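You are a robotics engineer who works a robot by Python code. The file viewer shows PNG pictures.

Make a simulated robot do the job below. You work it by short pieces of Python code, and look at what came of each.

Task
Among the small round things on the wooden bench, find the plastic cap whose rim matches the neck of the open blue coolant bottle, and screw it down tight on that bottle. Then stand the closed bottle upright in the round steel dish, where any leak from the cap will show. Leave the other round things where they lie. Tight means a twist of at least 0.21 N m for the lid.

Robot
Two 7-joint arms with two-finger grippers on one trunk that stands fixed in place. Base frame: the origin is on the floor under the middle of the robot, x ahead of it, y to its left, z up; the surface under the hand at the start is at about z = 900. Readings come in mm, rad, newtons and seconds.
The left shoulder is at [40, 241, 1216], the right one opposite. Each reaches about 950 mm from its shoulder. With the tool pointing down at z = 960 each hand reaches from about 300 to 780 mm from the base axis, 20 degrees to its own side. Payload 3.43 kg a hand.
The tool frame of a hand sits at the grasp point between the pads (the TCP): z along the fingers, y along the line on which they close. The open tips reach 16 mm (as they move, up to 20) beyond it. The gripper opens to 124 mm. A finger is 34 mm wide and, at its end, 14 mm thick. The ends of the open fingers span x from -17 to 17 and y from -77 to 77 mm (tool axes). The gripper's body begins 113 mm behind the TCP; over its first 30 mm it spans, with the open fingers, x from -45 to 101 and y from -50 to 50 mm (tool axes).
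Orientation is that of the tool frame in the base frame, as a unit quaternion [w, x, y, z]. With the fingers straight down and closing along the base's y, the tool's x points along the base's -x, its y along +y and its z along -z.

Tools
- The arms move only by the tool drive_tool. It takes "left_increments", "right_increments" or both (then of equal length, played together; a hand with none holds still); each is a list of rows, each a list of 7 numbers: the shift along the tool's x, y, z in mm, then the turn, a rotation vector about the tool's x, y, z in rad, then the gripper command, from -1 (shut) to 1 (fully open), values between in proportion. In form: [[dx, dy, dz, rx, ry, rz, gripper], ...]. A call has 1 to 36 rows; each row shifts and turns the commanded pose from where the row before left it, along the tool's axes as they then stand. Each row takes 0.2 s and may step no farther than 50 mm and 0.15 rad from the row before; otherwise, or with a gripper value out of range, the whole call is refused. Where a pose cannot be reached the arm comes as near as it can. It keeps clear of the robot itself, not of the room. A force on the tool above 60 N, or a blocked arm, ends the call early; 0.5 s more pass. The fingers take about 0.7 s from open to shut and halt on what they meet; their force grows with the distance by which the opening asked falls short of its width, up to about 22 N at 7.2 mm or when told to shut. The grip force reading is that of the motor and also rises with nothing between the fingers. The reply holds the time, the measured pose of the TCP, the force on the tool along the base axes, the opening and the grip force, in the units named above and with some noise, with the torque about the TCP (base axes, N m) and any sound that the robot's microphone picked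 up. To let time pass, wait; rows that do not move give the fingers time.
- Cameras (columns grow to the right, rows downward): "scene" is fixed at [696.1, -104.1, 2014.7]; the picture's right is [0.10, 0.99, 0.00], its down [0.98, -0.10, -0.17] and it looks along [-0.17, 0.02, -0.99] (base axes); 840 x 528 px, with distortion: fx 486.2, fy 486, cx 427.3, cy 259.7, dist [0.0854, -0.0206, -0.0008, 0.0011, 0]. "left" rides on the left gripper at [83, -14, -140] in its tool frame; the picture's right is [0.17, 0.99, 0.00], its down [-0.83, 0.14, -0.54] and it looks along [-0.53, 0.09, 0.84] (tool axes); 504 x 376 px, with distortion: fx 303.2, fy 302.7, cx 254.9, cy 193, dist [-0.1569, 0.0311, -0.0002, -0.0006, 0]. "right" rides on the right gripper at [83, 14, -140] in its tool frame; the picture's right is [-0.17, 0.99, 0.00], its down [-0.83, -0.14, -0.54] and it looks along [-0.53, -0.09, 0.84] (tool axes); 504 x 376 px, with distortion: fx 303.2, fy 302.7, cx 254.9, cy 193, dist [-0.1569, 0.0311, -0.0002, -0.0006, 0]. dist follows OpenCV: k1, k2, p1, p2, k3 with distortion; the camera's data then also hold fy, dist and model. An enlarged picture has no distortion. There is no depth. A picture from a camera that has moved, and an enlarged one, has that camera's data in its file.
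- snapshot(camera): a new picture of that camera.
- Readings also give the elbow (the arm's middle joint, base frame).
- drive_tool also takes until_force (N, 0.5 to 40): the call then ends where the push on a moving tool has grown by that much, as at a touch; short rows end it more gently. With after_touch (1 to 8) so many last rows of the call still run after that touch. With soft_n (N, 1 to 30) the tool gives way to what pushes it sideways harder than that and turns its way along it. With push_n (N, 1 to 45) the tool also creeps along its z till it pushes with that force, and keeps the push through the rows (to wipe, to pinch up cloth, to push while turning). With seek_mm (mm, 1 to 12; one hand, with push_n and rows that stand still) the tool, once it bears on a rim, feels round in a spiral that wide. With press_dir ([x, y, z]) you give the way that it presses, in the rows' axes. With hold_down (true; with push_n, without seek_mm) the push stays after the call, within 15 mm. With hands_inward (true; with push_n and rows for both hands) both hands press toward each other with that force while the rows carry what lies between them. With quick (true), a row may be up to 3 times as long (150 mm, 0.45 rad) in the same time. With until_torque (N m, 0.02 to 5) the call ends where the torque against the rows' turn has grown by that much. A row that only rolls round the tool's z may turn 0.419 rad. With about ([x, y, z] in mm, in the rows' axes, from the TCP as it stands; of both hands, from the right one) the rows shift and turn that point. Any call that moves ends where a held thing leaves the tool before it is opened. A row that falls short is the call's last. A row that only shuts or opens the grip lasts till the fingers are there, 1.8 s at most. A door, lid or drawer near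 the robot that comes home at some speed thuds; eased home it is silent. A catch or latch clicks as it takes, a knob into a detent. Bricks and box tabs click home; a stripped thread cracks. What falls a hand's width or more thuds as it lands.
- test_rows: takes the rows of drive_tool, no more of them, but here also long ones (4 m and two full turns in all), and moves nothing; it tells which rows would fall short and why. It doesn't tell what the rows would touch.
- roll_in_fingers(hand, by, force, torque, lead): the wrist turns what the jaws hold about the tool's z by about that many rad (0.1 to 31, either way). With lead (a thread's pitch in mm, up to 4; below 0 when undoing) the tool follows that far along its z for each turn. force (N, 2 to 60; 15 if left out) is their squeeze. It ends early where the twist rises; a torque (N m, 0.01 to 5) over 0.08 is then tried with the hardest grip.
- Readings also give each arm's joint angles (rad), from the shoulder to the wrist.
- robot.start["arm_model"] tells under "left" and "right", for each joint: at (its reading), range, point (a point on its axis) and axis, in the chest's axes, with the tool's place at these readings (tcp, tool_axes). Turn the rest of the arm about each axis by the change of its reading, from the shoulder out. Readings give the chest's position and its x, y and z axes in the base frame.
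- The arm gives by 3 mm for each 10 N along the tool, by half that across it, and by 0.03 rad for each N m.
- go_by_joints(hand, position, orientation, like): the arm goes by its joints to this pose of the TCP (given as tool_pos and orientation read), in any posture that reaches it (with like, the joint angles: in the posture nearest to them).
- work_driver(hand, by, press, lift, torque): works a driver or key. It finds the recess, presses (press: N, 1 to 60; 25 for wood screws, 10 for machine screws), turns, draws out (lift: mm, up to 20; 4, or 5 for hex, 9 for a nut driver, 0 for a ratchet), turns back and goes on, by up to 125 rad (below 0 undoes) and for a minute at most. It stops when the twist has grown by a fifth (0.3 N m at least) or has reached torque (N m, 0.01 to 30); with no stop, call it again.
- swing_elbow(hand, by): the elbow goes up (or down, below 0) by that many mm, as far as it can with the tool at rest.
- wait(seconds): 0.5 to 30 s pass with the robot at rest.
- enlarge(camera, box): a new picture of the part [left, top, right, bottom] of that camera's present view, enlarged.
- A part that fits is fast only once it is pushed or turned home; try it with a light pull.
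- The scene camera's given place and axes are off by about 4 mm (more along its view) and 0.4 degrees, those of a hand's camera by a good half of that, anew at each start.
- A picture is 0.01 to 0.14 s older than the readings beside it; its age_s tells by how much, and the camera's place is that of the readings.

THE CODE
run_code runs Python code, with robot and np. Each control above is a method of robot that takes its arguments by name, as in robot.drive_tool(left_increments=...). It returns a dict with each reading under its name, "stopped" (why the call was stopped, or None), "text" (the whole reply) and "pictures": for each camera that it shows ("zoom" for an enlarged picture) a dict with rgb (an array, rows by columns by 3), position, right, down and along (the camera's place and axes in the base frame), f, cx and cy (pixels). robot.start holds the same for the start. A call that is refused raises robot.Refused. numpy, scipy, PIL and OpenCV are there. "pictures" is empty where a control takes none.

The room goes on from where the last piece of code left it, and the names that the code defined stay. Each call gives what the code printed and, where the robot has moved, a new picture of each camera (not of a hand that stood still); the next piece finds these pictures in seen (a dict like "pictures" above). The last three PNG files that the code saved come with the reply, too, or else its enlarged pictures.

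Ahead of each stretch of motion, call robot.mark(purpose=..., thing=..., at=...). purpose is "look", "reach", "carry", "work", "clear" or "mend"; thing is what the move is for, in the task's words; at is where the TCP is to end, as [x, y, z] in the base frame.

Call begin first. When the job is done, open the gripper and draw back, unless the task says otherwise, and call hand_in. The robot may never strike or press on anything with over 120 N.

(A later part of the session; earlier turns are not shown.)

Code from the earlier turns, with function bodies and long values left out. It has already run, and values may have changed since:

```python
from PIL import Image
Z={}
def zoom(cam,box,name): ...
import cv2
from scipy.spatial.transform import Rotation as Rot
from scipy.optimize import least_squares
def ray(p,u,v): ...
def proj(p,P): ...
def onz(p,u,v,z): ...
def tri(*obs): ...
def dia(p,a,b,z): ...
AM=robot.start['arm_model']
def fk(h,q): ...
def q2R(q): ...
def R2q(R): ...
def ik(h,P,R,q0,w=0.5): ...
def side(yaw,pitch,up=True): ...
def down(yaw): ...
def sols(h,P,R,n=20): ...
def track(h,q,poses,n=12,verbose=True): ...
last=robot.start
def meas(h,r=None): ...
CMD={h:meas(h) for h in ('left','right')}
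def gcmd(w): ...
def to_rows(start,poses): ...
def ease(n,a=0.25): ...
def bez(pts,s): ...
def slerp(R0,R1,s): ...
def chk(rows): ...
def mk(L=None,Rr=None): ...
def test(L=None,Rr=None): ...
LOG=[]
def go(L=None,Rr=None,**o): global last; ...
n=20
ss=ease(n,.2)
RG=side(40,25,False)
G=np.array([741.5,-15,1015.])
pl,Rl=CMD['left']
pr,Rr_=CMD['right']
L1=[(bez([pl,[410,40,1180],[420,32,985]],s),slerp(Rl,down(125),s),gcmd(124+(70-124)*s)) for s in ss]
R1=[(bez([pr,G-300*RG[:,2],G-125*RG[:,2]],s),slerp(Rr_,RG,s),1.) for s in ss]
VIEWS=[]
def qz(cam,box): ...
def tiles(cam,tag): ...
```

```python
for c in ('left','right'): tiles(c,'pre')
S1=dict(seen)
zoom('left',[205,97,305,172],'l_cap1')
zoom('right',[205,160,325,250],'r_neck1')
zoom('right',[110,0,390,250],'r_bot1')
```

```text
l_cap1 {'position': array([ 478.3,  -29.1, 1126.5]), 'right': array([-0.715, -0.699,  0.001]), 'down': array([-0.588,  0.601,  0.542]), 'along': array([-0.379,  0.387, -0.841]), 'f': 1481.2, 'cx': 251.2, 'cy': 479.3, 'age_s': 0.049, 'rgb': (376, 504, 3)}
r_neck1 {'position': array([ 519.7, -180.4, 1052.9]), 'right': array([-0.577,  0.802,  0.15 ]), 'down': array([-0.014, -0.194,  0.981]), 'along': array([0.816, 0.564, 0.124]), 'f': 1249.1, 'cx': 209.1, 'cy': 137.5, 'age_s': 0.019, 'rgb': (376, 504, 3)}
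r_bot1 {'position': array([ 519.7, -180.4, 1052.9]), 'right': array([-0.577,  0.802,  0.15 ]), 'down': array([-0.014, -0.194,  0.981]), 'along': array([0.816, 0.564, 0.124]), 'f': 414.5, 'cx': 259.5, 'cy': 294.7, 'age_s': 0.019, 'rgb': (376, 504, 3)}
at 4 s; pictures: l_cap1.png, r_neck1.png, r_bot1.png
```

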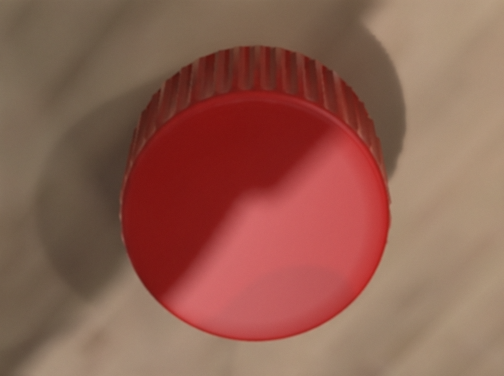

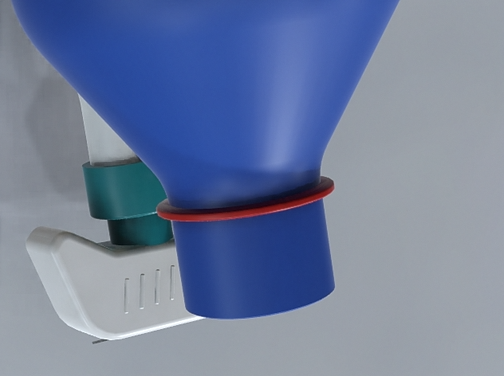

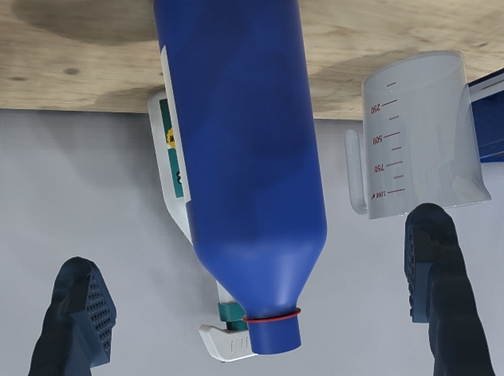

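```python
X0,Y0,NX,NY=270,-420,720,780
gx,gy=np.meshgrid(np.arange(NX)+X0,np.arange(NY)+Y0,indexing='ij')
GP=np.c_[gx.ravel(),gy.ravel(),np.full(gx.size,900.)]
def ortho(v):
    acc=np.zeros((NX,NY,3));ww=np.zeros((NX,NY))
    for t in v['tiles']:
        t=dict(t)
        for k in ('position','right','down','along'): t[k]=v['tiles'][0][k]
        uv=proj(t,GP).astype(np.float32);H,W=t['rgb'].shape[:2]
        fr=((GP-t['position'])@t['along']>10).reshape(NX,NY)
        u=uv[:,0].reshape(NX,NY);w_=uv[:,1].reshape(NX,NY)
        sc=t['f']/max(200,(t['position'][2]-900)*1.2)
        src=cv2.GaussianBlur(t['rgb'],(0,0),max(.3,sc*.4))
        im=cv2.remap(src,u,w_,cv2.INTER_LINEAR)
        w=np.clip(np.minimum(np.minimum(u,W-1-u),np.minimum(w_,H-1-w_)),0,40)*fr
        acc+=im*w[...,None];ww+=w
    v['o']=(acc/np.maximum(ww,1e-6)[...,None]).astype(np.uint8)
    o=v['o'].astype(float)+1
    wood=(ww>0)&(o[...,0]>o[...,2]*1.12)&(o[...,0]<o[...,2]*1.9)&(o[...,0]<o[...,1]*1.35)&(o[...,0]>o[...,1])
    v['m']=cv2.erode(wood.astype(np.uint8),np.ones((5,5)))
    g=np.log(o.mean(2)).astype(np.float32)
    v['g']=cv2.GaussianBlur(g,(0,0),1.0)-cv2.GaussianBlur(g,(0,0),4)
def match(a,b,hw=18,sr=14,th=0.7):
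    out=[]
    for i in range(hw+sr,NX-hw-sr,18):
        for j in range(hw+sr,NY-hw-sr,18):
            if a['m'][i-hw:i+hw+1,j-hw:j+hw+1].min()==0 or b['m'][i-hw:i+hw+1,j-hw:j+hw+1].min()==0: continue
            r=cv2.matchTemplate(b['g'][i-hw-sr:i+hw+sr+1,j-hw-sr:j+hw+sr+1],a['g'][i-hw:i+hw+1,j-hw:j+hw+1],cv2.TM_CCOEFF_NORMED)
            k,l=np.unravel_index(r.argmax(),r.shape)
            if r[k,l]<th or min(k,l)<1 or max(k,l)>2*sr-1: continue
            dxx=2*r[k,l]-r[k-1,l]-r[k+1,l];dyy=2*r[k,l]-r[k,l-1]-r[k,l+1]
            dxy=-(r[k+1,l+1]+r[k-1,l-1]-r[k+1,l-1]-r[k-1,l+1])/4
            Hs=np.array([[dxx,dxy],[dxy,dyy]])
            if np.linalg.eigvalsh(Hs)[0]<0.04: continue
            d=np.linalg.solve(Hs,[(r[k+1,l]-r[k-1,l])/2,(r[k,l+1]-r[k,l-1])/2])
            out.append([i+X0,j+Y0,i+X0+k-sr+d[0],j+Y0+l-sr+d[1]])
    return np.array(out).reshape(-1,4)
for v in VIEWS: ortho(v); print(v['cam'],v['tag'],np.ptp([t['position'] for t in v['tiles']],axis=0))
M={}
for a in range(len(VIEWS)):
    for b in range(a+1,len(VIEWS)):
        M[a,b]=match(VIEWS[a],VIEWS[b]);m=M[a,b]
        if len(m): print(a,b,len(m),np.median(m[:,2:]-m[:,:2],0),np.std(m[:,2:]-m[:,:2],0))
Image.fromarray(np.vstack([np.hstack([VIEWS[0]['o'],VIEWS[1]['o']]),np.hstack([VIEWS[2]['o'],VIEWS[3]['o']])])).save('orth.png')
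```

```text
scene start [0. 0. 0.]
left start [0. 0. 0.]
right start [0. 0. 0.]
left pre [0. 0. 0.]
right pre [0. 0. 0.]
0 1 371 [-1.877 -0.805] [1.062 0.872]
0 2 434 [-3.018 -8.344] [0.567 1.066]
0 3 31 [-2.603 -1.471] [0.733 1.194]
0 4 57 [ 1.892 -4.846] [1.063 2.242]
1 2 304 [-0.949 -8.256] [1.467 0.861]
1 3 30 [-1.569 -0.701] [0.621 2.316]
1 4 34 [4.985 0.673] [0.377 2.092]
2 3 25 [-0.459  7.784] [1.146 1.54 ]
2 4 40 [5.442 4.175] [1.431 2.981]
at 4 s; pictures: orth.png
```

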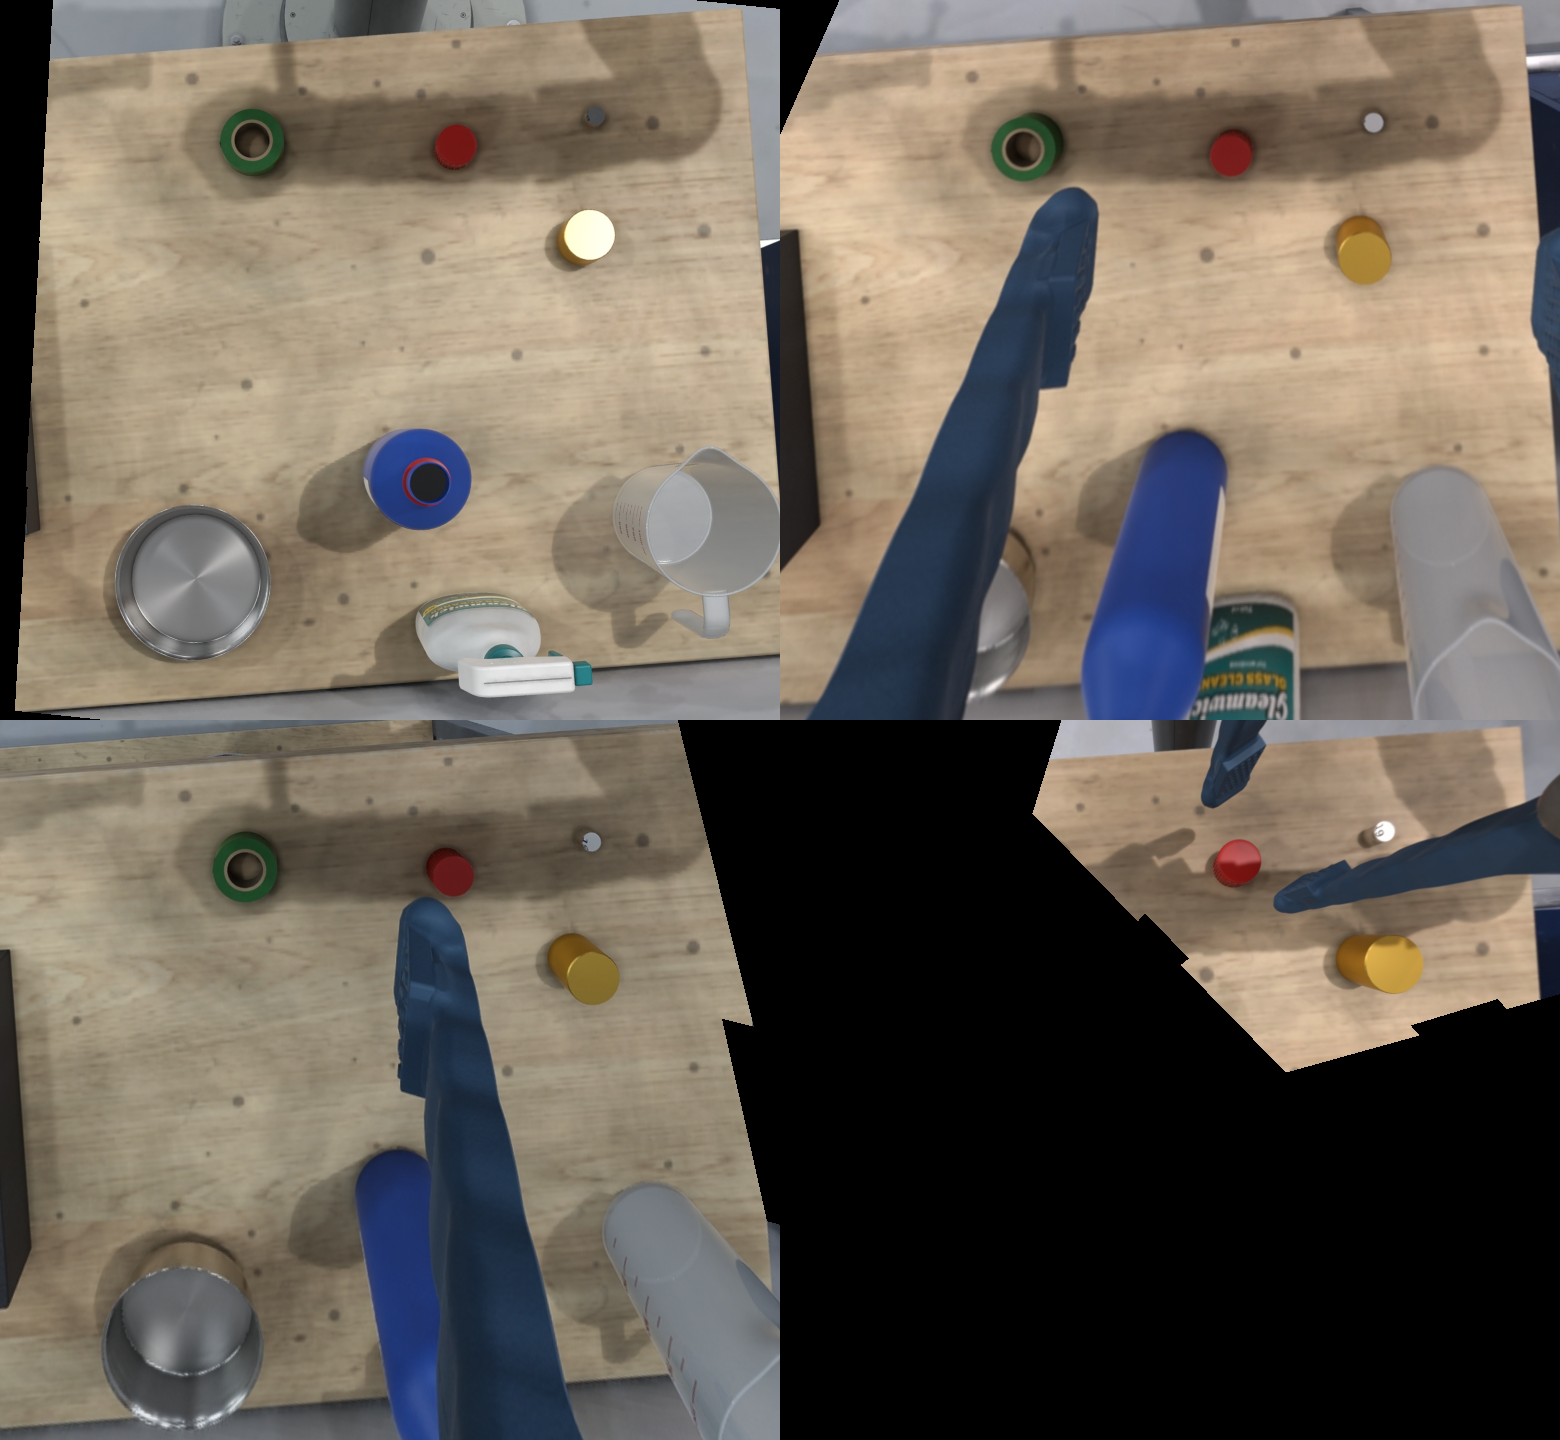

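```python
CI={'scene':0,'left':1,'right':2}
def camR(p):
    R=np.c_[p['right'],p['down'],p['along']];u,_,vt=np.linalg.svd(R);return u@vt
def corr(p,cam,x,vi=None):
    c=x[1+7*CI[cam]:8+7*CI[cam]];R=camR(p)
    pos=p['position']+R@c[:3];R=R@Rot.from_rotvec(c[3:6]/1000).as_matrix()
    if vi is not None:
        e=x[22+6*vi:28+6*vi];pos=pos+e[:3];R=Rot.from_rotvec(e[3:]/1000).as_matrix()@R
    q=dict(p);q.update(position=pos,right=R[:,0],down=R[:,1],along=R[:,2],f=p['f']*(1+c[6]/1000))
    if 'fy' in p:q['fy']=p['fy']*(1+c[6]/1000)
    return q
def rays(p,uv):
    uv=np.atleast_2d(uv)
    return p['along']+np.outer((uv[:,0]-p['cx'])/p['f'],p['right'])+np.outer((uv[:,1]-p['cy'])/p['f'],p['down'])
def onzs(p,uv,z):
    d=rays(p,uv);return p['position']+d*((z-p['position'][2])/d[:,2])[:,None]
PTS=[[('s_bottle',0,316,238),('l_bottle',1,197,301),('r_neck1',4,260.5,297)]]
def bundle():
    nv=len(VIEWS)
    sig=np.r_[5,[3,3,6,5,5,5,3],[1.7,1.7,2.5,3.5,3.5,3.5,3]*2,np.concatenate([[.01]*6 if v['cam']=='scene' else [.7]*3+[2]*3 for v in VIEWS])]
    obs=[]
    for (a,b),m in M.items():
        if len(m)<4: continue
        z=np.full(len(m),900.)
        obs.append((a,b,proj(VIEWS[a]['tiles'][0],np.c_[m[:,:2],z]),proj(VIEWS[b]['tiles'][0],np.c_[m[:,2:],z]),min(1,np.sqrt(50/len(m)))/.3))
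    def f(x):
        C=[corr(v['tiles'][0],v['cam'],x,i) for i,v in enumerate(VIEWS)]
        r=[]
        for a,b,ua,ub,w in obs:
            e=(onzs(C[a],ua,900+x[0])-onzs(C[b],ub,900+x[0]))[:,:2].ravel()
            r.append(w*e/(1+(e/.6)**2)**.35)
        for pt in PTS:
            ob=[(corr(Z[n],VIEWS[i]['cam'],x,i),u,v) for n,i,u,v in pt];X,_=tri(*ob)
            for o_ in ob:
                o,d=ray(*o_);r.append(np.cross(X-o,d)/.5)
        return np.r_[x/sig,np.concatenate(r)]
    s=least_squares(f,np.zeros(len(sig)),x_scale=sig)
    sd=np.sqrt(np.diag(np.linalg.inv(s.jac.T@s.jac)))
    print('table',900+s.x[0],sd[0],'rms',np.sqrt(np.mean(s.fun[len(sig):]**2)),'prior',np.sum(s.fun[:len(sig)]**2))
    print(s.x[1:22].reshape(3,7));print(sd[1:22].reshape(3,7));print(s.x[22:].reshape(-1,6))
    return s.x
XB=bundle()
def C(n,i): return corr(Z[n],VIEWS[i]['cam'],XB,i)
print('red',tri((C('s_caps',0),235.5,199),(C('l_caps',1),134.5,115.5),(C('r_caps',2),137,197),(C('l_cap1',3),255,219)))
print('neck',tri(*[(C(n,i),u,v) for n,i,u,v in PTS[0]]))
print('dish centre',tri((C('s_dish',0),418,259),(C('r_dish',2),131,219)))
print('dish rim',tri((C('s_dish',0),411,272),(C('r_dish',2),134,246)))
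```

```text
table 902.4488920349293 1.240742985082276 rms 0.38009406372948 prior 16.483612178180564
[[-4.59   0.941  4.178  2.876  2.854  1.349  0.636]
 [ 0.362 -0.814 -0.222 -1.879 -2.709 -2.17   1.039]
 [ 3.007  0.875  0.125  1.753  4.947  0.471  0.811]]
[[1.09  1.061 3.231 0.808 0.747 1.562 2.532]
 [0.562 0.705 0.95  1.358 1.527 1.742 1.169]
 [0.887 0.86  0.827 1.334 1.678 1.407 0.943]]
[[ 0.    -0.    -0.     0.     0.    -0.   ]
 [-0.281 -0.246 -0.227  0.475 -0.959  0.471]
 [ 0.491  0.286  0.475  2.156 -0.291 -0.568]
 [-0.323 -0.072  0.169  0.785 -1.353 -0.353]
 [ 0.098  0.284 -0.4   -1.405 -0.599 -0.037]]
red (array([418.382,  32.158, 922.839]), [0.3, 0.5, 0.3, 0.4])
neck (array([ 738.161,  -16.344, 1124.373]), [0.5, 0.8, 0.4])
dish centre (array([ 841.744, -223.265,  918.717]), [0.1, 0.1])
dish rim (array([ 842.635, -223.557,  944.587]), [0.1, 0.1])
at 4 s; pictures: none, as the robot has not moved
```

```python
def circ(c,r,n=72,R=np.eye(3)):
    a=np.linspace(0,2*np.pi,n,endpoint=False);return np.array(c)+(np.c_[r*np.cos(a),r*np.sin(a),0*a])@R.T
def overlay(p,cs,name,k=2):
    im=cv2.resize(p['rgb'],None,fx=k,fy=k,interpolation=cv2.INTER_CUBIC)
    for c in cs:
        for u,v in proj(p,c): cv2.circle(im,(int((u+.5)*k),int((v+.5)*k)),1,(0,255,0),-1)
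    Image.fromarray(im).save(name+'.png')
def contour(mask):
    cs,_=cv2.findContours(mask.astype(np.uint8),cv2.RETR_EXTERNAL,cv2.CHAIN_APPROX_NONE)
    return max(cs,key=cv2.contourArea)[:,0].astype(float)
def redmask(im):
    im=cv2.GaussianBlur(im,(0,0),1).astype(float);return (im[...,0]>1.6*im[...,1])&(im[...,0]>35)
def hulld(p,pts3,uv):
    h=cv2.convexHull(proj(p,pts3).astype(np.float32),returnPoints=False)[:,0]
    a=proj(p,pts3)[h];b=np.roll(a,-1,0);t=(b-a)/np.linalg.norm(b-a,axis=1)[:,None];nn=np.c_[t[:,1],-t[:,0]]
    if np.mean(np.sum((a-a.mean(0))*nn,1))<0: nn=-nn
    return (uv@nn.T-np.sum(a*nn,1)).max(1)
ob=[(C(n,i),contour(redmask(Z[n]['rgb']))[::4]) for n,i in [('s_caps',0),('l_caps',1),('r_caps',2),('l_cap1',3)]]
def f(x):
    P=np.vstack([circ([x[0],x[1],x[2]],x[4]),circ([x[0],x[1],x[3]],x[4])])
    return np.concatenate([hulld(p,P,uv) for p,uv in ob])
s=least_squares(f,[418,32,902,922,20],loss='soft_l1');print(s.x,np.std(s.fun));CAP=s.x
overlay(ob[3][0],[circ([*CAP[:2],CAP[2]],CAP[4]),circ([*CAP[:2],CAP[3]],CAP[4])],'ov_cap')
B0=np.array([738.2,-16.3])
def prof(p,u,v,B=B0):
    o,d=ray(p,u,v);t=(B-o[:2])@d[:2]/(d[:2]@d[:2]);X=o+t*d
    return round(float((d[0]*(X[1]-B[1])-d[1]*(X[0]-B[0]))/np.linalg.norm(d[:2])),1),round(float(X[2]),1)
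for uv in [(186,308),(335,287),(172,225),(324,200),(157,210),(334,184)]: print(uv,prof(C('r_neck1',4),*uv))
for uv in [(155,5),(299,5),(192,235),(327,228),(313,110)]: print(uv,prof(C('r_bot1',4),*uv))
overlay(C('r_dish',2),[circ([842.6,-223.5,944.6],74.5),circ([843,-223.5,905],63.5)],'ov_dish')
overlay(C('l_bottle',1),[circ([*B0,902.4],43),circ([*B0,1124.4],17.5)],'ov_b')
```

```text
[418.274  31.832 904.152 923.142  19.896] 0.642347621521501
(186, 308) (-17.1, 1124.5)
(335, 287) (16.5, 1124.7)
(172, 225) (-17.3, 1105.4)
(324, 200) (16.8, 1104.9)
(157, 210) (-20.1, 1101.5)
(334, 184) (19.4, 1101.6)
(155, 5) (-42.3, 905.5)
(299, 5) (43.5, 918.6)
(192, 235) (-43.4, 1042.5)
(327, 228) (43.0, 1050.9)
(313, 110) (43.8, 978.9)
at 4 s; pictures: ov_cap.png, ov_dish.png, ov_b.png
```

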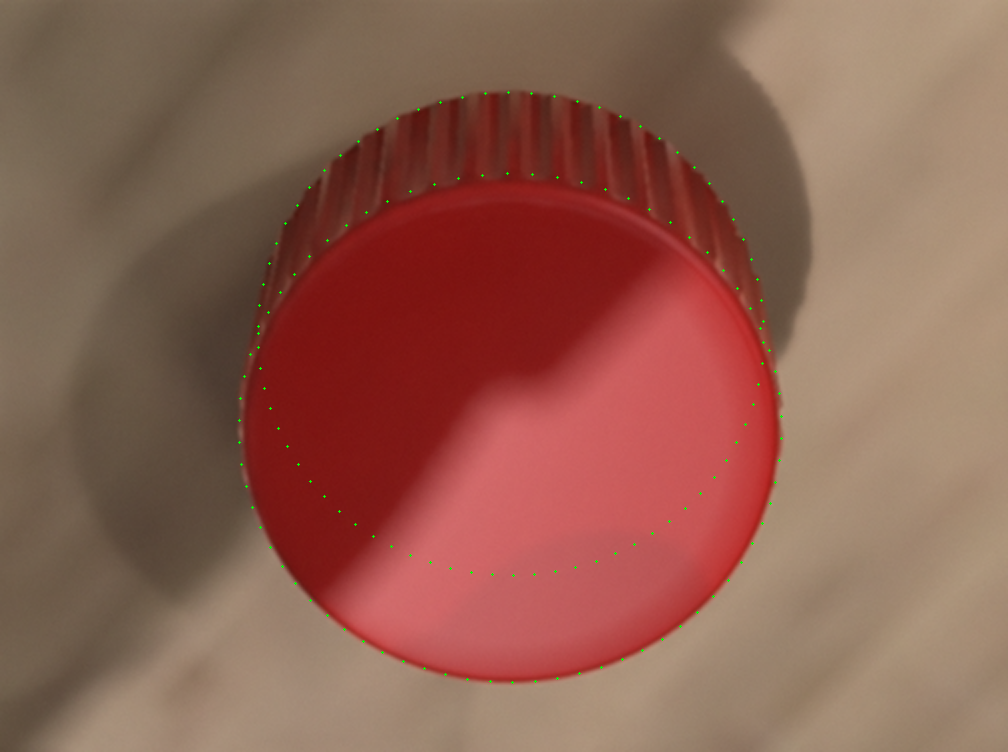

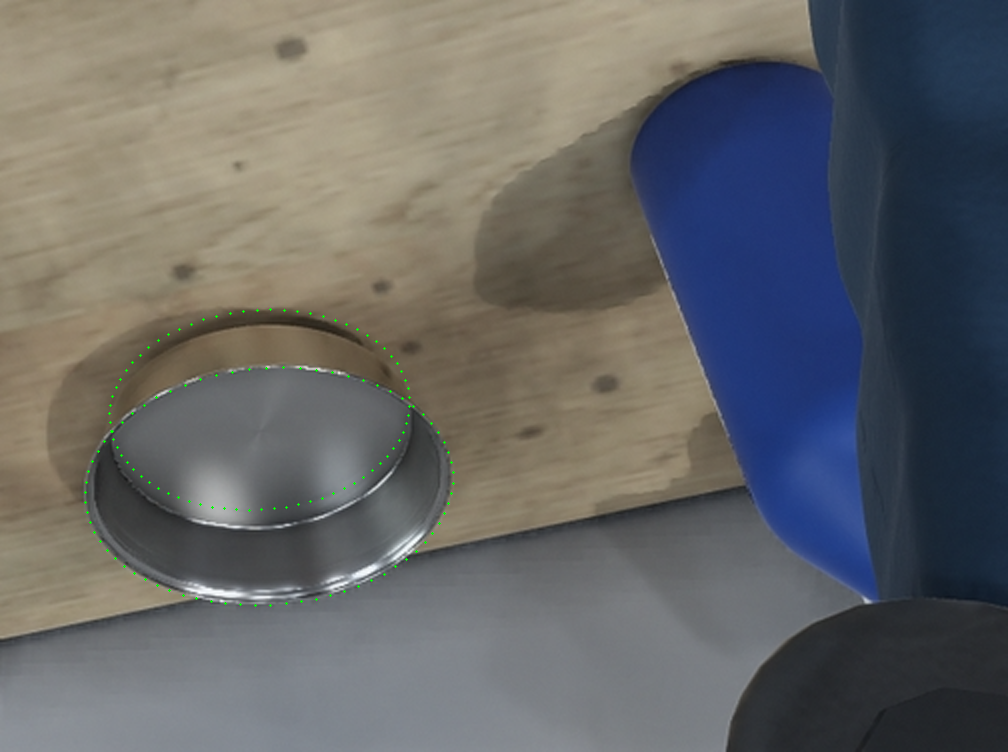

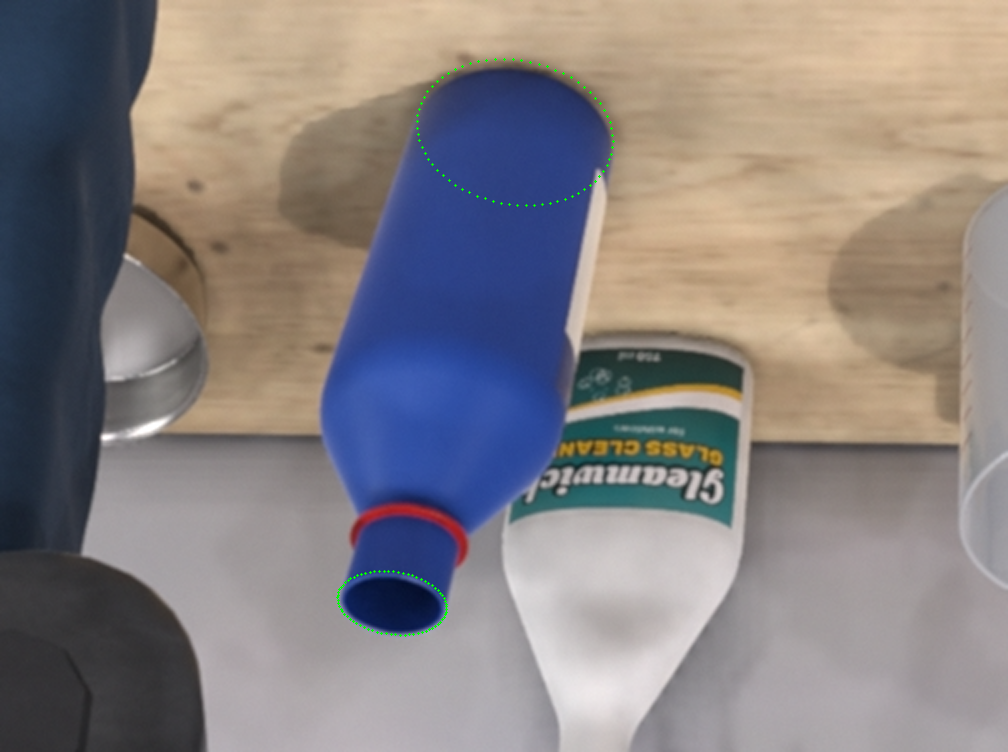

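```python
G=np.array([738.2,-16.3,1012.])+2*RG[:,2]
n=9;ss=ease(n,.35)
pl,Rl=CMD['left'];pr,Rr_=CMD['right']
PL=np.array([418.3+.5,31.9-.1,925.3]);PR=G+[1,-.7,0]
L2=[(bez([pl,PL+[0,0,30],PL],s),Rl,gcmd(70)) for s in ss]+[(PL,Rl,gcmd(70)),(PL,Rl,-1)]
R2=[(bez([pr,PR-70*RG[:,2],PR],s),RG,1.) for s in ss]+[(PR,RG,1.),(PR,RG,-1)]
test(L2,R2)
robot.mark(purpose='reach',thing='blue coolant bottle (right hand) and red plastic cap (left hand)',at=[float(a) for a in PR])
go(L2,R2)
```

```text
{'left_increments': (np.float64(10.2), np.float64(0.0), 11), 'right_increments': (np.float64(22.3), np.float64(0.0), 11)}
every row is in reach
time_s: 8.1
left_tool_pos: [417.3, 33.0, 926.2]
left_orientation: [0.0, 0.886, -0.463, 0.0]
left_contact_force: [0.4, -0.3, 0.6]
left_mean force: [0.07, 0.05, -0.08]
left_moment: [-0.02, -0.02, 0.03]
left_width: 39.3
left_finger_force: 21.5
left_joint angles: [1.306, 0.417, -1.41, 1.99, -2.503, 2.124, -0.157]
left_elbow: [376.8, 358.1, 1129.3]
right_tool_pos: [740.0, -16.5, 1011.0]
right_orientation: [0.505, -0.287, 0.793, 0.182]
right_contact_force: [-0.3, -0.3, -0.8]
right_mean force: [0.06, 0.2, 0.22]
right_moment: [0.01, 0.01, 0.01]
right_width: 88.2
right_finger_force: 20.6
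right_joint angles: [1.286, 0.567, -1.426, 1.538, -2.473, 0.567, -2.707]
right_elbow: [354.2, -415.4, 1128.1]
left joints allow a turn about the tool's z of: [3.142, -3.316]
right joints allow a turn about the tool's z of: [6.283, -1.222]
chest position: [0.3, -1.0, 1215.9]
chest axes: [[1.0, 0.0, 0.0], [0.0, 1.0, 0.0], [0.0, 0.0, 1.0]]
left meas-cmd [-1.5  1.2  0.9] [-0.    -0.    -0.003]
right meas-cmd [-0.589 -0.665 -0.155] [-0.001 -0.    -0.004]
at 8 s; pictures: scene, right, left
```

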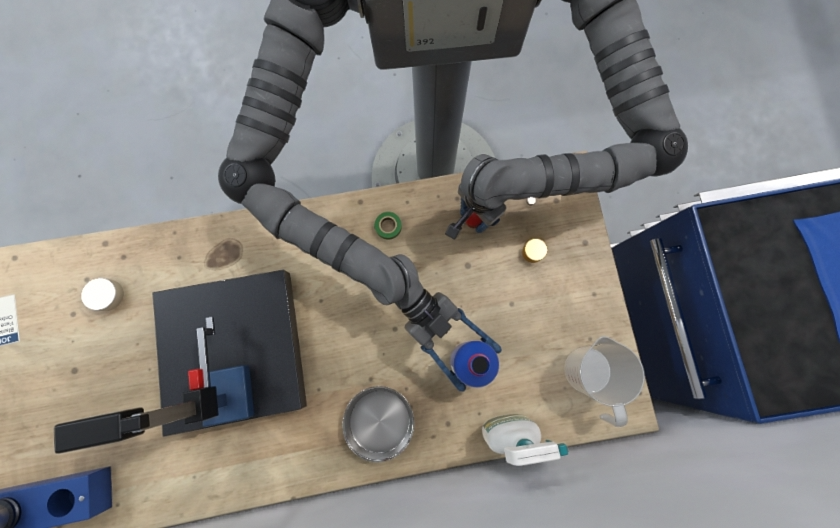

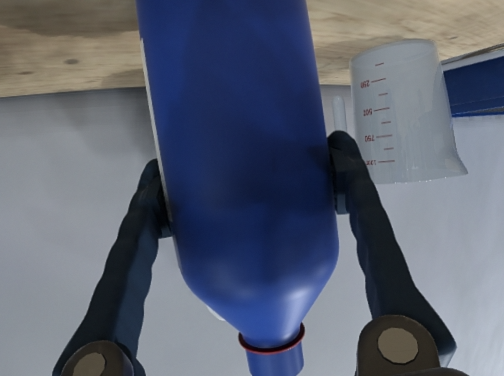

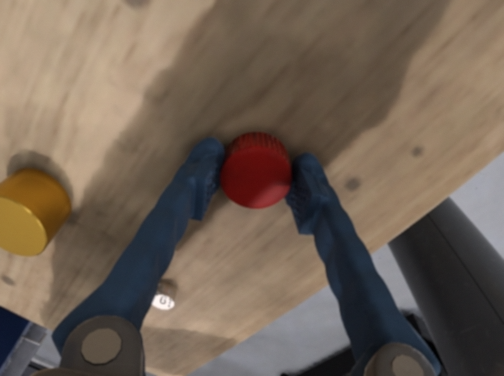

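```python
for c in ('left','right'): tiles(c,'grip')
Z['l_cap2']=qz('left',[200,128,312,212]);Z['r_neck2']=qz('right',[215,292,327,376]);Z['r_full2']=robot.snapshot(camera='right')['pictures']['right']
GRIP={h:meas(h) for h in CMD}
n=26;ss=ease(n,.2)
pl,Rl=CMD['left'];pr,Rr_=CMD['right']
RW=side(47,25,False);BW=np.array([572,-40.])
PW=np.r_[BW+2*RW[:2,2],pr[2]]
HL=np.r_[BW,1185]
L3=[(bez([pl,pl+[0,0,170],[425,32,1205],HL],s),down(125+165*s),-1) for s in ss]
sr=np.r_[ease(21,.4),np.ones(n-21)]
R3=[(bez([pr,pr+[0,0,24],pr+[0,0,20],PW+[0,0,20],PW+[0,0,24],PW],s),slerp(RG,RW,3*s*s-2*s**3),-1) for s in sr]
for a,b in zip(L3,R3): print(np.round(a[0]),np.round(b[0],1),round(np.linalg.norm((a[0]-b[0])[:2])))
test(L3,R3)
```

```text
[419.  32. 928.] [ 740.6  -15.8 1011.7] 325
[419.  32. 935.] [ 740.6  -15.8 1013.3] 325
[419.  32. 946.] [ 740.5  -15.9 1015.8] 325
[419.  32. 962.] [ 739.9  -15.9 1018.7] 325
[419.  32. 982.] [ 738.3  -16.1 1021.9] 323
[ 420.   31. 1004.] [ 734.3  -16.7 1024.9] 318
[ 421.   31. 1024.] [ 726.4  -17.8 1027.4] 309
[ 422.   31. 1044.] [ 712.9  -19.6 1029.3] 295
[ 424.   30. 1063.] [ 692.8  -22.4 1030.6] 273
[ 427.   29. 1081.] [ 669.3  -25.6 1031.1] 248
[ 431.   27. 1097.] [ 644.5  -28.9 1031.1] 221
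[ 435.   25. 1112.] [ 621.   -32.2 1030.6] 195
[ 440.   23. 1126.] [ 600.9  -34.9 1029.3] 171
[ 447.   20. 1139.] [ 587.4  -36.7 1027.4] 152
[ 454.   17. 1150.] [ 579.5  -37.8 1024.9] 137
[ 462.   13. 1160.] [ 575.5  -38.4 1021.9] 124
[ 472.    8. 1169.] [ 573.9  -38.6 1018.7] 112
[ 484.    3. 1176.] [ 573.4  -38.7 1015.8] 99
[ 496.   -3. 1181.] [ 573.2  -38.7 1013.3] 85
[ 511.  -10. 1185.] [ 573.2  -38.7 1011.7] 69
[ 526.  -18. 1187.] [ 573.2  -38.7 1011.2] 51
[ 542.  -25. 1187.] [ 573.2  -38.7 1011.2] 34
[ 554.  -31. 1187.] [ 573.2  -38.7 1011.2] 20
[ 564.  -36. 1186.] [ 573.2  -38.7 1011.2] 10
[ 570.  -39. 1185.] [ 573.2  -38.7 1011.2] 3
[ 572.  -40. 1185.] [ 573.2  -38.7 1011.2] 2
{'left_increments': (np.float64(21.9), np.float64(0.138), 26), 'right_increments': (np.float64(25.0), np.float64(0.014), 26)}
every row is in reach
at 8 s; pictures: scene, 089_zoom.png, 090_zoom.png, 091_zoom.png
```

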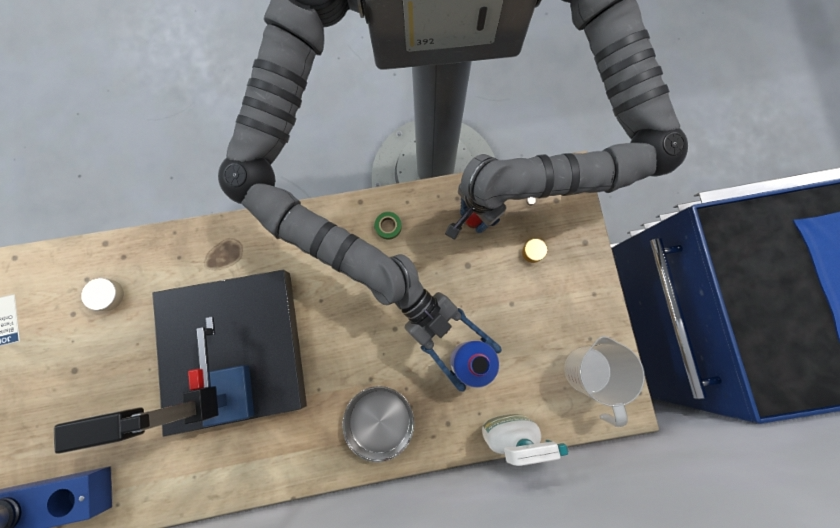

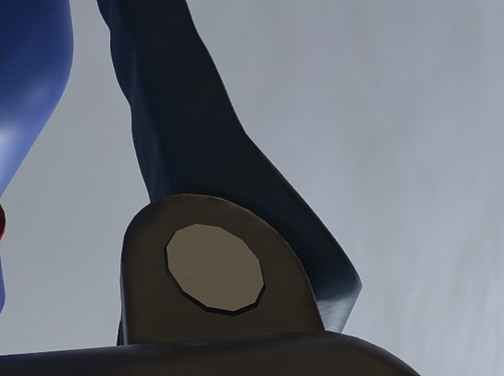

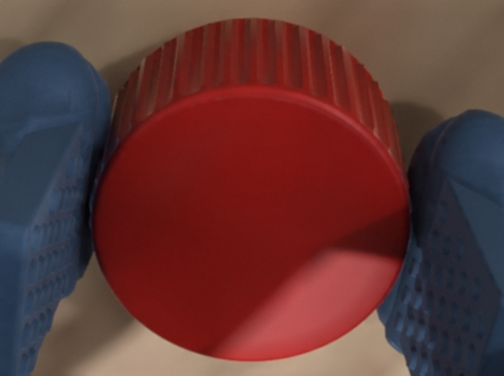

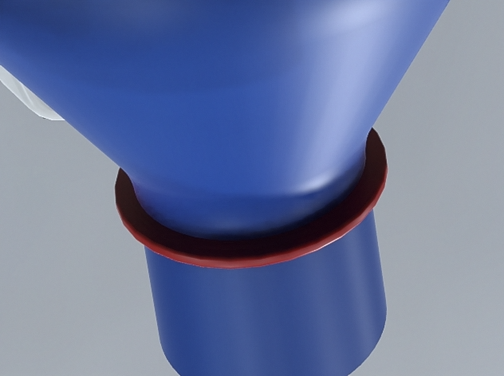

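```python
robot.mark(purpose='carry',thing='red plastic cap to the neck of the blue coolant bottle, which the right hand brings within reach',at=[float(a) for a in HL])
go(L3,R3)
for c in ('left','right'): tiles(c,'hover')
zoom('left',[190,90,330,195],'l_cap3w');Z['l_cap3']=qz('left',[200,128,312,212]);zoom('right',[215,292,327,376],'r_neck3')
```

```text
time_s: 13.9
left_tool_pos: [571.6, -39.0, 1186.0]
left_orientation: [0.0, 0.572, 0.82, 0.002]
left_contact_force: [0.5, 0.9, -0.1]
left_moment: [0.0, 0.01, -0.01]
left_width: 38.5
left_finger_force: 21.2
left_joint angles: [1.85, 0.026, -1.37, 1.04, -2.354, 2.421, 2.061]
left_elbow: [389.5, 221.3, 1324.8]
right_tool_pos: [574.7, -39.7, 1010.8]
right_orientation: [0.491, -0.338, 0.773, 0.215]
right_contact_force: [-0.9, 1.0, -5.2]
right_moment: [-0.02, -0.05, 0.0]
right_width: 88.2
right_finger_force: 20.7
right_joint angles: [1.178, 0.88, -1.408, 2.117, -2.71, 0.679, -2.548]
right_elbow: [280.0, -503.3, 1121.4]
left joints allow a turn about the tool's z of: [5.236, -1.222]
right joints allow a turn about the tool's z of: [6.283, -0.698]
chest position: [0.5, -1.0, 1215.9]
chest axes: [[1.0, 0.0, -0.0002], [0.0, 1.0, 0.0], [0.0002, 0.0, 1.0]]
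left meas-cmd [-0.4  1.   1. ] [ 0.003 -0.002  0.004]
right meas-cmd [ 1.464 -1.026 -0.355] [-0.001  0.002  0.004]
l_cap3w {'position': array([ 530. ,   33.7, 1326.4]), 'right': array([0.869, 0.495, 0.004]), 'down': array([ 0.415, -0.734,  0.538]), 'along': array([ 0.269, -0.466, -0.843]), 'f': 1055.1, 'cx': 233.2, 'cy': 369.4, 'age_s': 0.021, 'rgb': (376, 504, 3)}
r_neck3 {'position': array([ 452.9, -150.4,  995.7]), 'right': array([-0.676,  0.722,  0.149]), 'down': array([ 0.009, -0.194,  0.981]), 'along': array([0.737, 0.664, 0.124]), 'f': 1188.3, 'cx': 182.9, 'cy': -396.0, 'age_s': 0.025, 'rgb': (376, 504, 3)}
at 14 s; pictures: scene, right, left, l_cap3w.png, r_neck3.png
```

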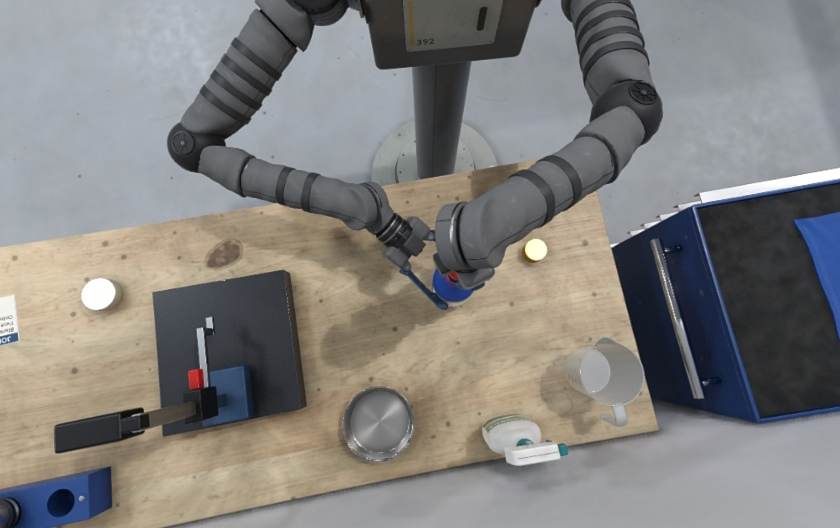

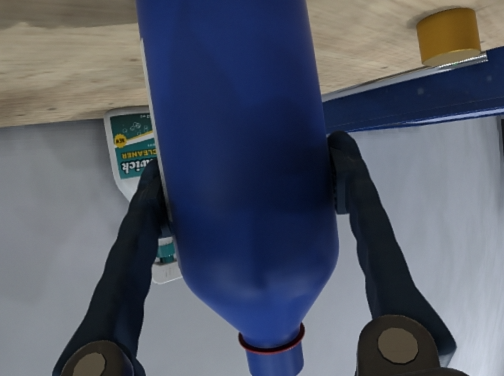

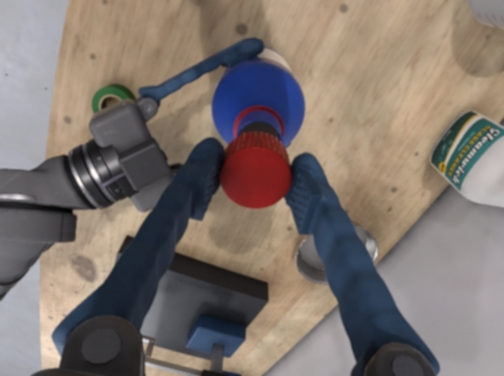

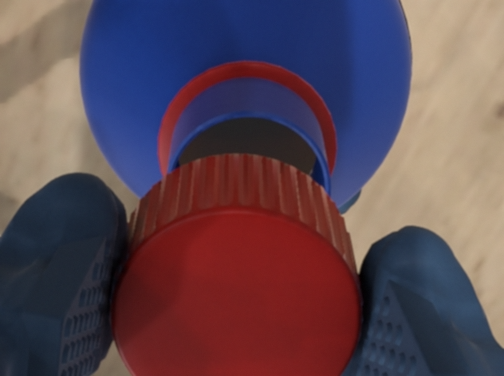

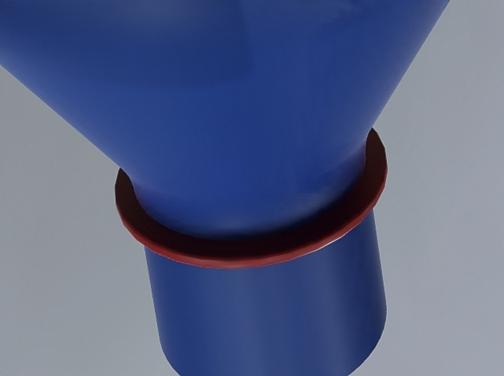

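```python
for i,v in enumerate(VIEWS):
    if 'o' not in v: ortho(v)
    print(i,v['cam'],v['tag'])
for a in range(len(VIEWS)):
    for b in range(a+1,len(VIEWS)):
        if (a,b) not in M:
            m=match(VIEWS[a],VIEWS[b])
            if len(m):
                d=m[:,2:]-m[:,:2];m=m[np.linalg.norm(d-np.median(d,0),axis=1)<8]
            M[a,b]=m
print({k:len(m) for k,m in M.items() if len(m)>3})
XB=bundle()
def fitcap(obs,x0,fixr=None):
    ob=[(C(n,i),contour(redmask(Z[n]['rgb']))[::4]) for n,i in obs]
    def f(x):
        P=np.vstack([circ([x[0],x[1],x[2]],x[4]),circ([x[0],x[1],x[3]],x[4])])
        r=[hulld(p,P,uv) for p,uv in ob]
        if fixr: r.append(np.full(50,20*(x[4]-fixr)))
        return np.concatenate(r)
    s=least_squares(f,x0,loss='soft_l1');print(s.x,np.std(s.fun));return s.x
c0=fitcap([('s_caps',0),('l_caps',1),('r_caps',2),('l_cap1',3)],CAP)
c2=fitcap([('l_cap2',5)],CAP,c0[4])
def vpose(i):
    p,R=VIEWS[i]['pose'];e=XB[22+6*i:28+6*i];dR=Rot.from_rotvec(e[3:]/1000).as_matrix();c=VIEWS[i]['tiles'][0]['position']
    return c+e[:3]+dR@(p-c),dR@R
p,R=vpose(5);CAPT=R.T@(c2[:3]-p);print('cap bottom in tool',CAPT)
print('neck0',tri(*[(C(n,i),u,v) for n,i,u,v in PTS[0]]))
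Image.fromarray(np.hstack([Z['l_cap2']['rgb'],Z['l_cap3']['rgb']])).save('cmp.png')
zoom('left',[220,92,300,152],'l_neck3')
overlay(Z['l_neck3'],[],'l_neck3')
```

```text
0 scene start
1 left start
2 right start
3 left pre
4 right pre
5 left grip
6 right grip
7 left hover
8 right hover
{(0, 1): 371, (0, 2): 434, (0, 3): 31, (0, 4): 57, (1, 2): 304, (1, 3): 30, (1, 4): 34, (2, 3): 25, (2, 4): 40, (0, 5): 15, (0, 6): 29, (0, 7): 130, (0, 8): 40, (1, 5): 13, (1, 6): 13, (1, 7): 80, (1, 8): 12, (2, 5): 15, (2, 6): 19, (2, 7): 79, (2, 8): 32, (3, 5): 23, (3, 7): 8, (4, 6): 31, (4, 7): 34, (4, 8): 21, (6, 7): 20, (6, 8): 14, (7, 8): 52}
table 901.9027503071017 0.9562134546619016 rms 0.45230401187072705 prior 36.34363529946002
[[-4.441  1.815  4.071  2.792  2.898 -0.026  0.433]
 [-0.377 -0.825 -0.234 -1.779 -1.716 -3.557  1.57 ]
 [ 2.685  0.774  0.911  1.596  6.018  0.062  1.247]]
[[0.796 0.812 2.977 0.653 0.604 1.282 2.467]
 [0.377 0.524 0.724 0.999 1.182 1.395 0.692]
 [0.572 0.777 0.55  0.996 1.426 0.977 0.664]]
[[ 0.    -0.    -0.     0.     0.    -0.   ]
 [-0.107  0.339 -0.214  0.41  -1.246  0.167]
 [ 0.844  0.313  1.095  1.628 -0.152 -0.03 ]
 [-0.001 -0.514 -0.14   1.016 -1.203 -0.683]
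 [ 0.046  0.247 -0.78  -1.314 -0.107 -0.038]
 [-0.323  0.044  0.637 -0.408 -0.146  0.49 ]
 [-0.355 -1.225 -0.831  0.329 -1.22   0.552]
 [-0.813 -0.529 -0.348  0.159  0.098  0.702]
 [ 0.646  1.575  0.616 -0.012  0.935  0.026]]
[418.941  31.916 903.626 922.629  19.907] 0.6405319154312107
[417.093  32.598 899.307 920.898  19.907] 2.0201193964602027
cap bottom in tool [ 0.355  0.101 27.496]
neck0 (array([ 739.052,  -15.86 , 1124.009]), [0.6, 0.8, 0.4])
l_neck3 {'position': array([ 530. ,   33.7, 1326.4]), 'right': array([0.869, 0.495, 0.004]), 'down': array([ 0.415, -0.734,  0.538]), 'along': array([ 0.269, -0.466, -0.843]), 'f': 1833.8, 'cx': 220.0, 'cy': 625.3, 'age_s': 0.021, 'rgb': (376, 504, 3)}
at 14 s; pictures: cmp.png, l_neck3.png
```

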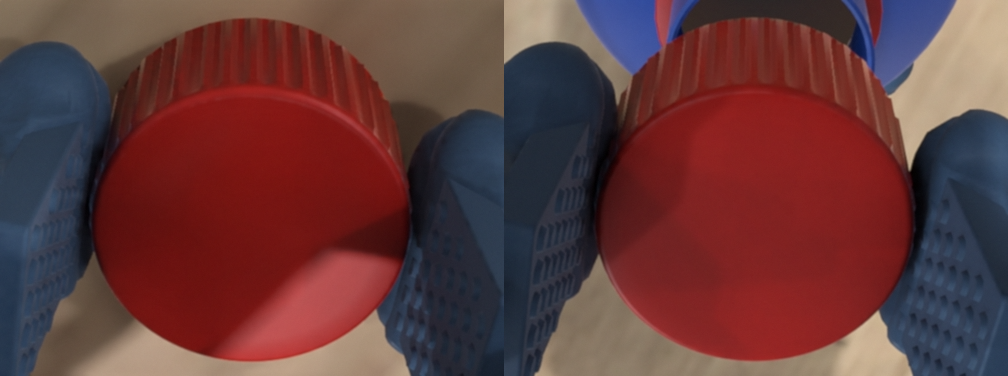

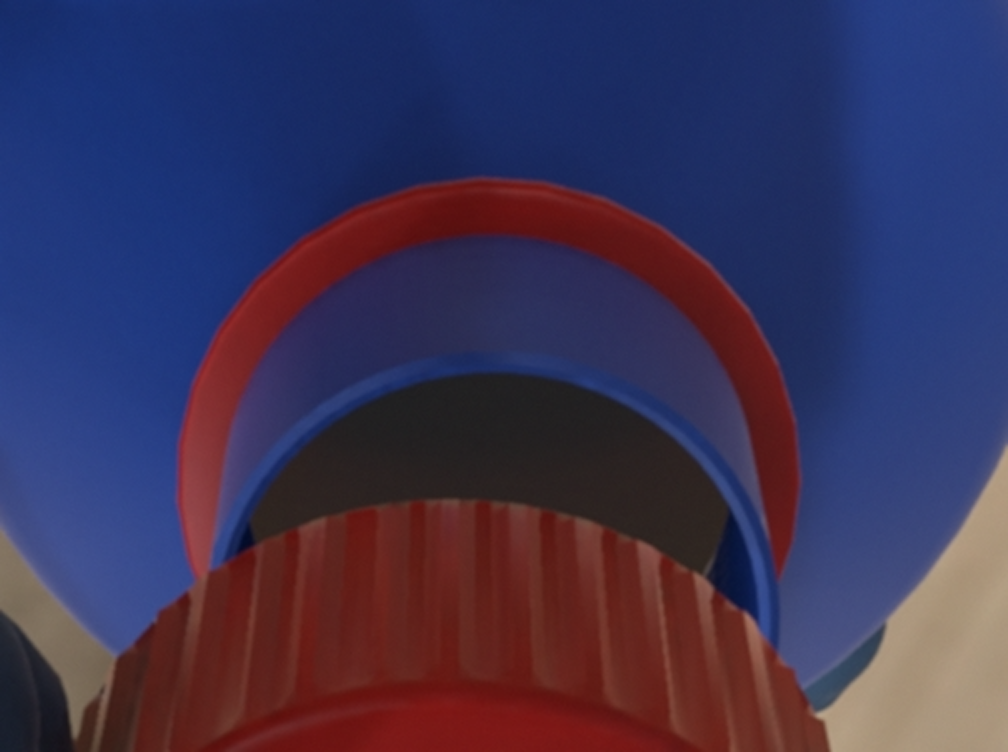

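```python
def fitc(p,uv,z):
    P=onzs(p,np.array(uv,float),z)[:,:2]
    s=least_squares(lambda x:np.linalg.norm(P-x[:2],axis=1)-x[2],[*P.mean(0),18]);return s.x,round(float(np.std(s.fun)),2)
rim=np.array([(215,560),(250,485),(330,405),(420,362),(490,353),(570,363),(660,410),(740,485),(775,570),(779,620)])/2-.5
ring=np.array([(178,480),(195,385),(300,240),(490,178),(650,222),(775,350),(801,480),(195,575),(783,572)])/2-.5
print('rim',fitc(C('l_neck3',7),rim,1124));print('ring',fitc(C('l_neck3',7),ring,1101.3))
top=[(93,222),(410,222),(251,85),(251,360),(140,322),(365,320)]
bot=[(251,18),(170,40),(335,43),(120,95),(385,98)]
t_=fitc(C('l_cap2',5),top,922.3);b_=fitc(C('l_cap2',5),bot,902.5);print(t_,b_)
p,R=vpose(5);print('top in tool',R.T@(np.r_[t_[0][:2],922.3]-p),'bottom near edge',R.T@(onz(C('l_cap2',5),251,18,902.5)-p))
p6,R6=vpose(6);p8,R8=vpose(8);print('neck by right hand',p8+R8@R6.T@(np.array([739.05,-15.86,1124])-p6))
rr=contour(redmask(Z['r_neck3']['rgb']));rr=cv2.convexHull(rr.astype(np.float32))[:,0];rr=rr[rr[:,1]>180]
for z in (1100.5,1101.5,1102.5):print('ring by right cam',z,fitc(C('r_neck3',8),rr,z))
print('left pose',vpose(7),CMD['left'][0])
```

```text
rim (array([573.927, -39.341,  16.82 ]), 0.11)
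ring (array([573.896, -39.139,  19.931]), 0.07)
(array([417.739,  31.998,  19.724]), 0.08) (array([418.169,  31.617,  19.641]), 0.06)
top in tool [ 1.227 -0.084  4.504] bottom near edge [21.146 -3.578 24.312]
neck by right hand [ 575.111  -36.343 1124.94 ]
ring by right cam 1100.5 (array([572.076, -40.998,  19.366]), 0.08)
ring by right cam 1101.5 (array([573.239, -39.974,  19.554]), 0.08)
ring by right cam 1102.5 (array([574.402, -38.949,  19.743]), 0.08)
left pose (array([ 570.824,  -39.477, 1185.637]), array([[-0.346,  0.938,  0.002],
       [ 0.938,  0.346,  0.003],
       [ 0.002,  0.003, -1.   ]])) [ 572.  -40. 1185.]
at 14 s; pictures: none, as the robot has not moved
```

```python
CAPT=np.array([1.4,-.1,24.3])
pl,Rl=CMD['left'];T=pl+[3.6,-1.2,-32]
L4=[(bez([pl,T+[0,0,14],T],s),Rl,-1) for s in ease(5,.4)]
robot.mark(purpose='carry',thing='red plastic cap onto the neck of the blue coolant bottle',at=[float(a) for a in T])
go(L4)
zoom('left',[210,100,310,175],'l_neck4');overlay(Z['l_neck4'],[],'l_neck4');zoom('right',[215,292,327,376],'r_neck4')
```

```text
time_s: 15.4
left_tool_pos: [575.2, -41.4, 1152.6]
left_orientation: [0.0, 0.572, 0.82, 0.001]
left_contact_force: [0.2, 0.4, -0.2]
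left_moment: [0.03, -0.01, 0.01]
left_width: 38.5
left_finger_force: 20.4
left_joint angles: [1.785, 0.037, -1.361, 1.079, -2.37, 2.372, 2.11]
left_elbow: [396.9, 228.2, 1298.3]
right_tool_pos: [574.7, -39.7, 1010.8]
right_orientation: [0.491, -0.338, 0.774, 0.215]
right_contact_force: [0.3, 0.4, -4.9]
right_moment: [0.01, -0.03, 0.03]
right_width: 88.2
right_finger_force: 21.1
right_joint angles: [1.178, 0.88, -1.408, 2.117, -2.71, 0.679, -2.55]
right_elbow: [280.0, -503.3, 1121.4]
left joints allow a turn about the tool's z of: [5.236, -1.047]
chest position: [0.5, -1.0, 1215.9]
chest axes: [[1.0, 0.0, -0.0002], [0.0, 1.0, 0.0], [0.0002, 0.0, 1.0]]
left meas-cmd [-0.4 -0.2 -0.4] [ 0.002 -0.001  0.004]
l_neck4 {'position': array([ 533.4,   32.1, 1293.4]), 'right': array([0.869, 0.496, 0.002]), 'down': array([ 0.417, -0.733,  0.537]), 'along': array([ 0.268, -0.465, -0.844]), 'f': 1481.2, 'cx': 226.1, 'cy': 464.2, 'age_s': 0.049, 'rgb': (376, 504, 3)}
r_neck4 {'position': array([ 452.9, -150.5,  995.8]), 'right': array([-0.676,  0.722,  0.149]), 'down': array([ 0.009, -0.194,  0.981]), 'along': array([0.737, 0.664, 0.124]), 'f': 1188.3, 'cx': 182.9, 'cy': -396.0, 'age_s': 0.019, 'rgb': (376, 504, 3)}
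at 15 s; pictures: scene, left, l_neck4.png, r_neck4.png
```

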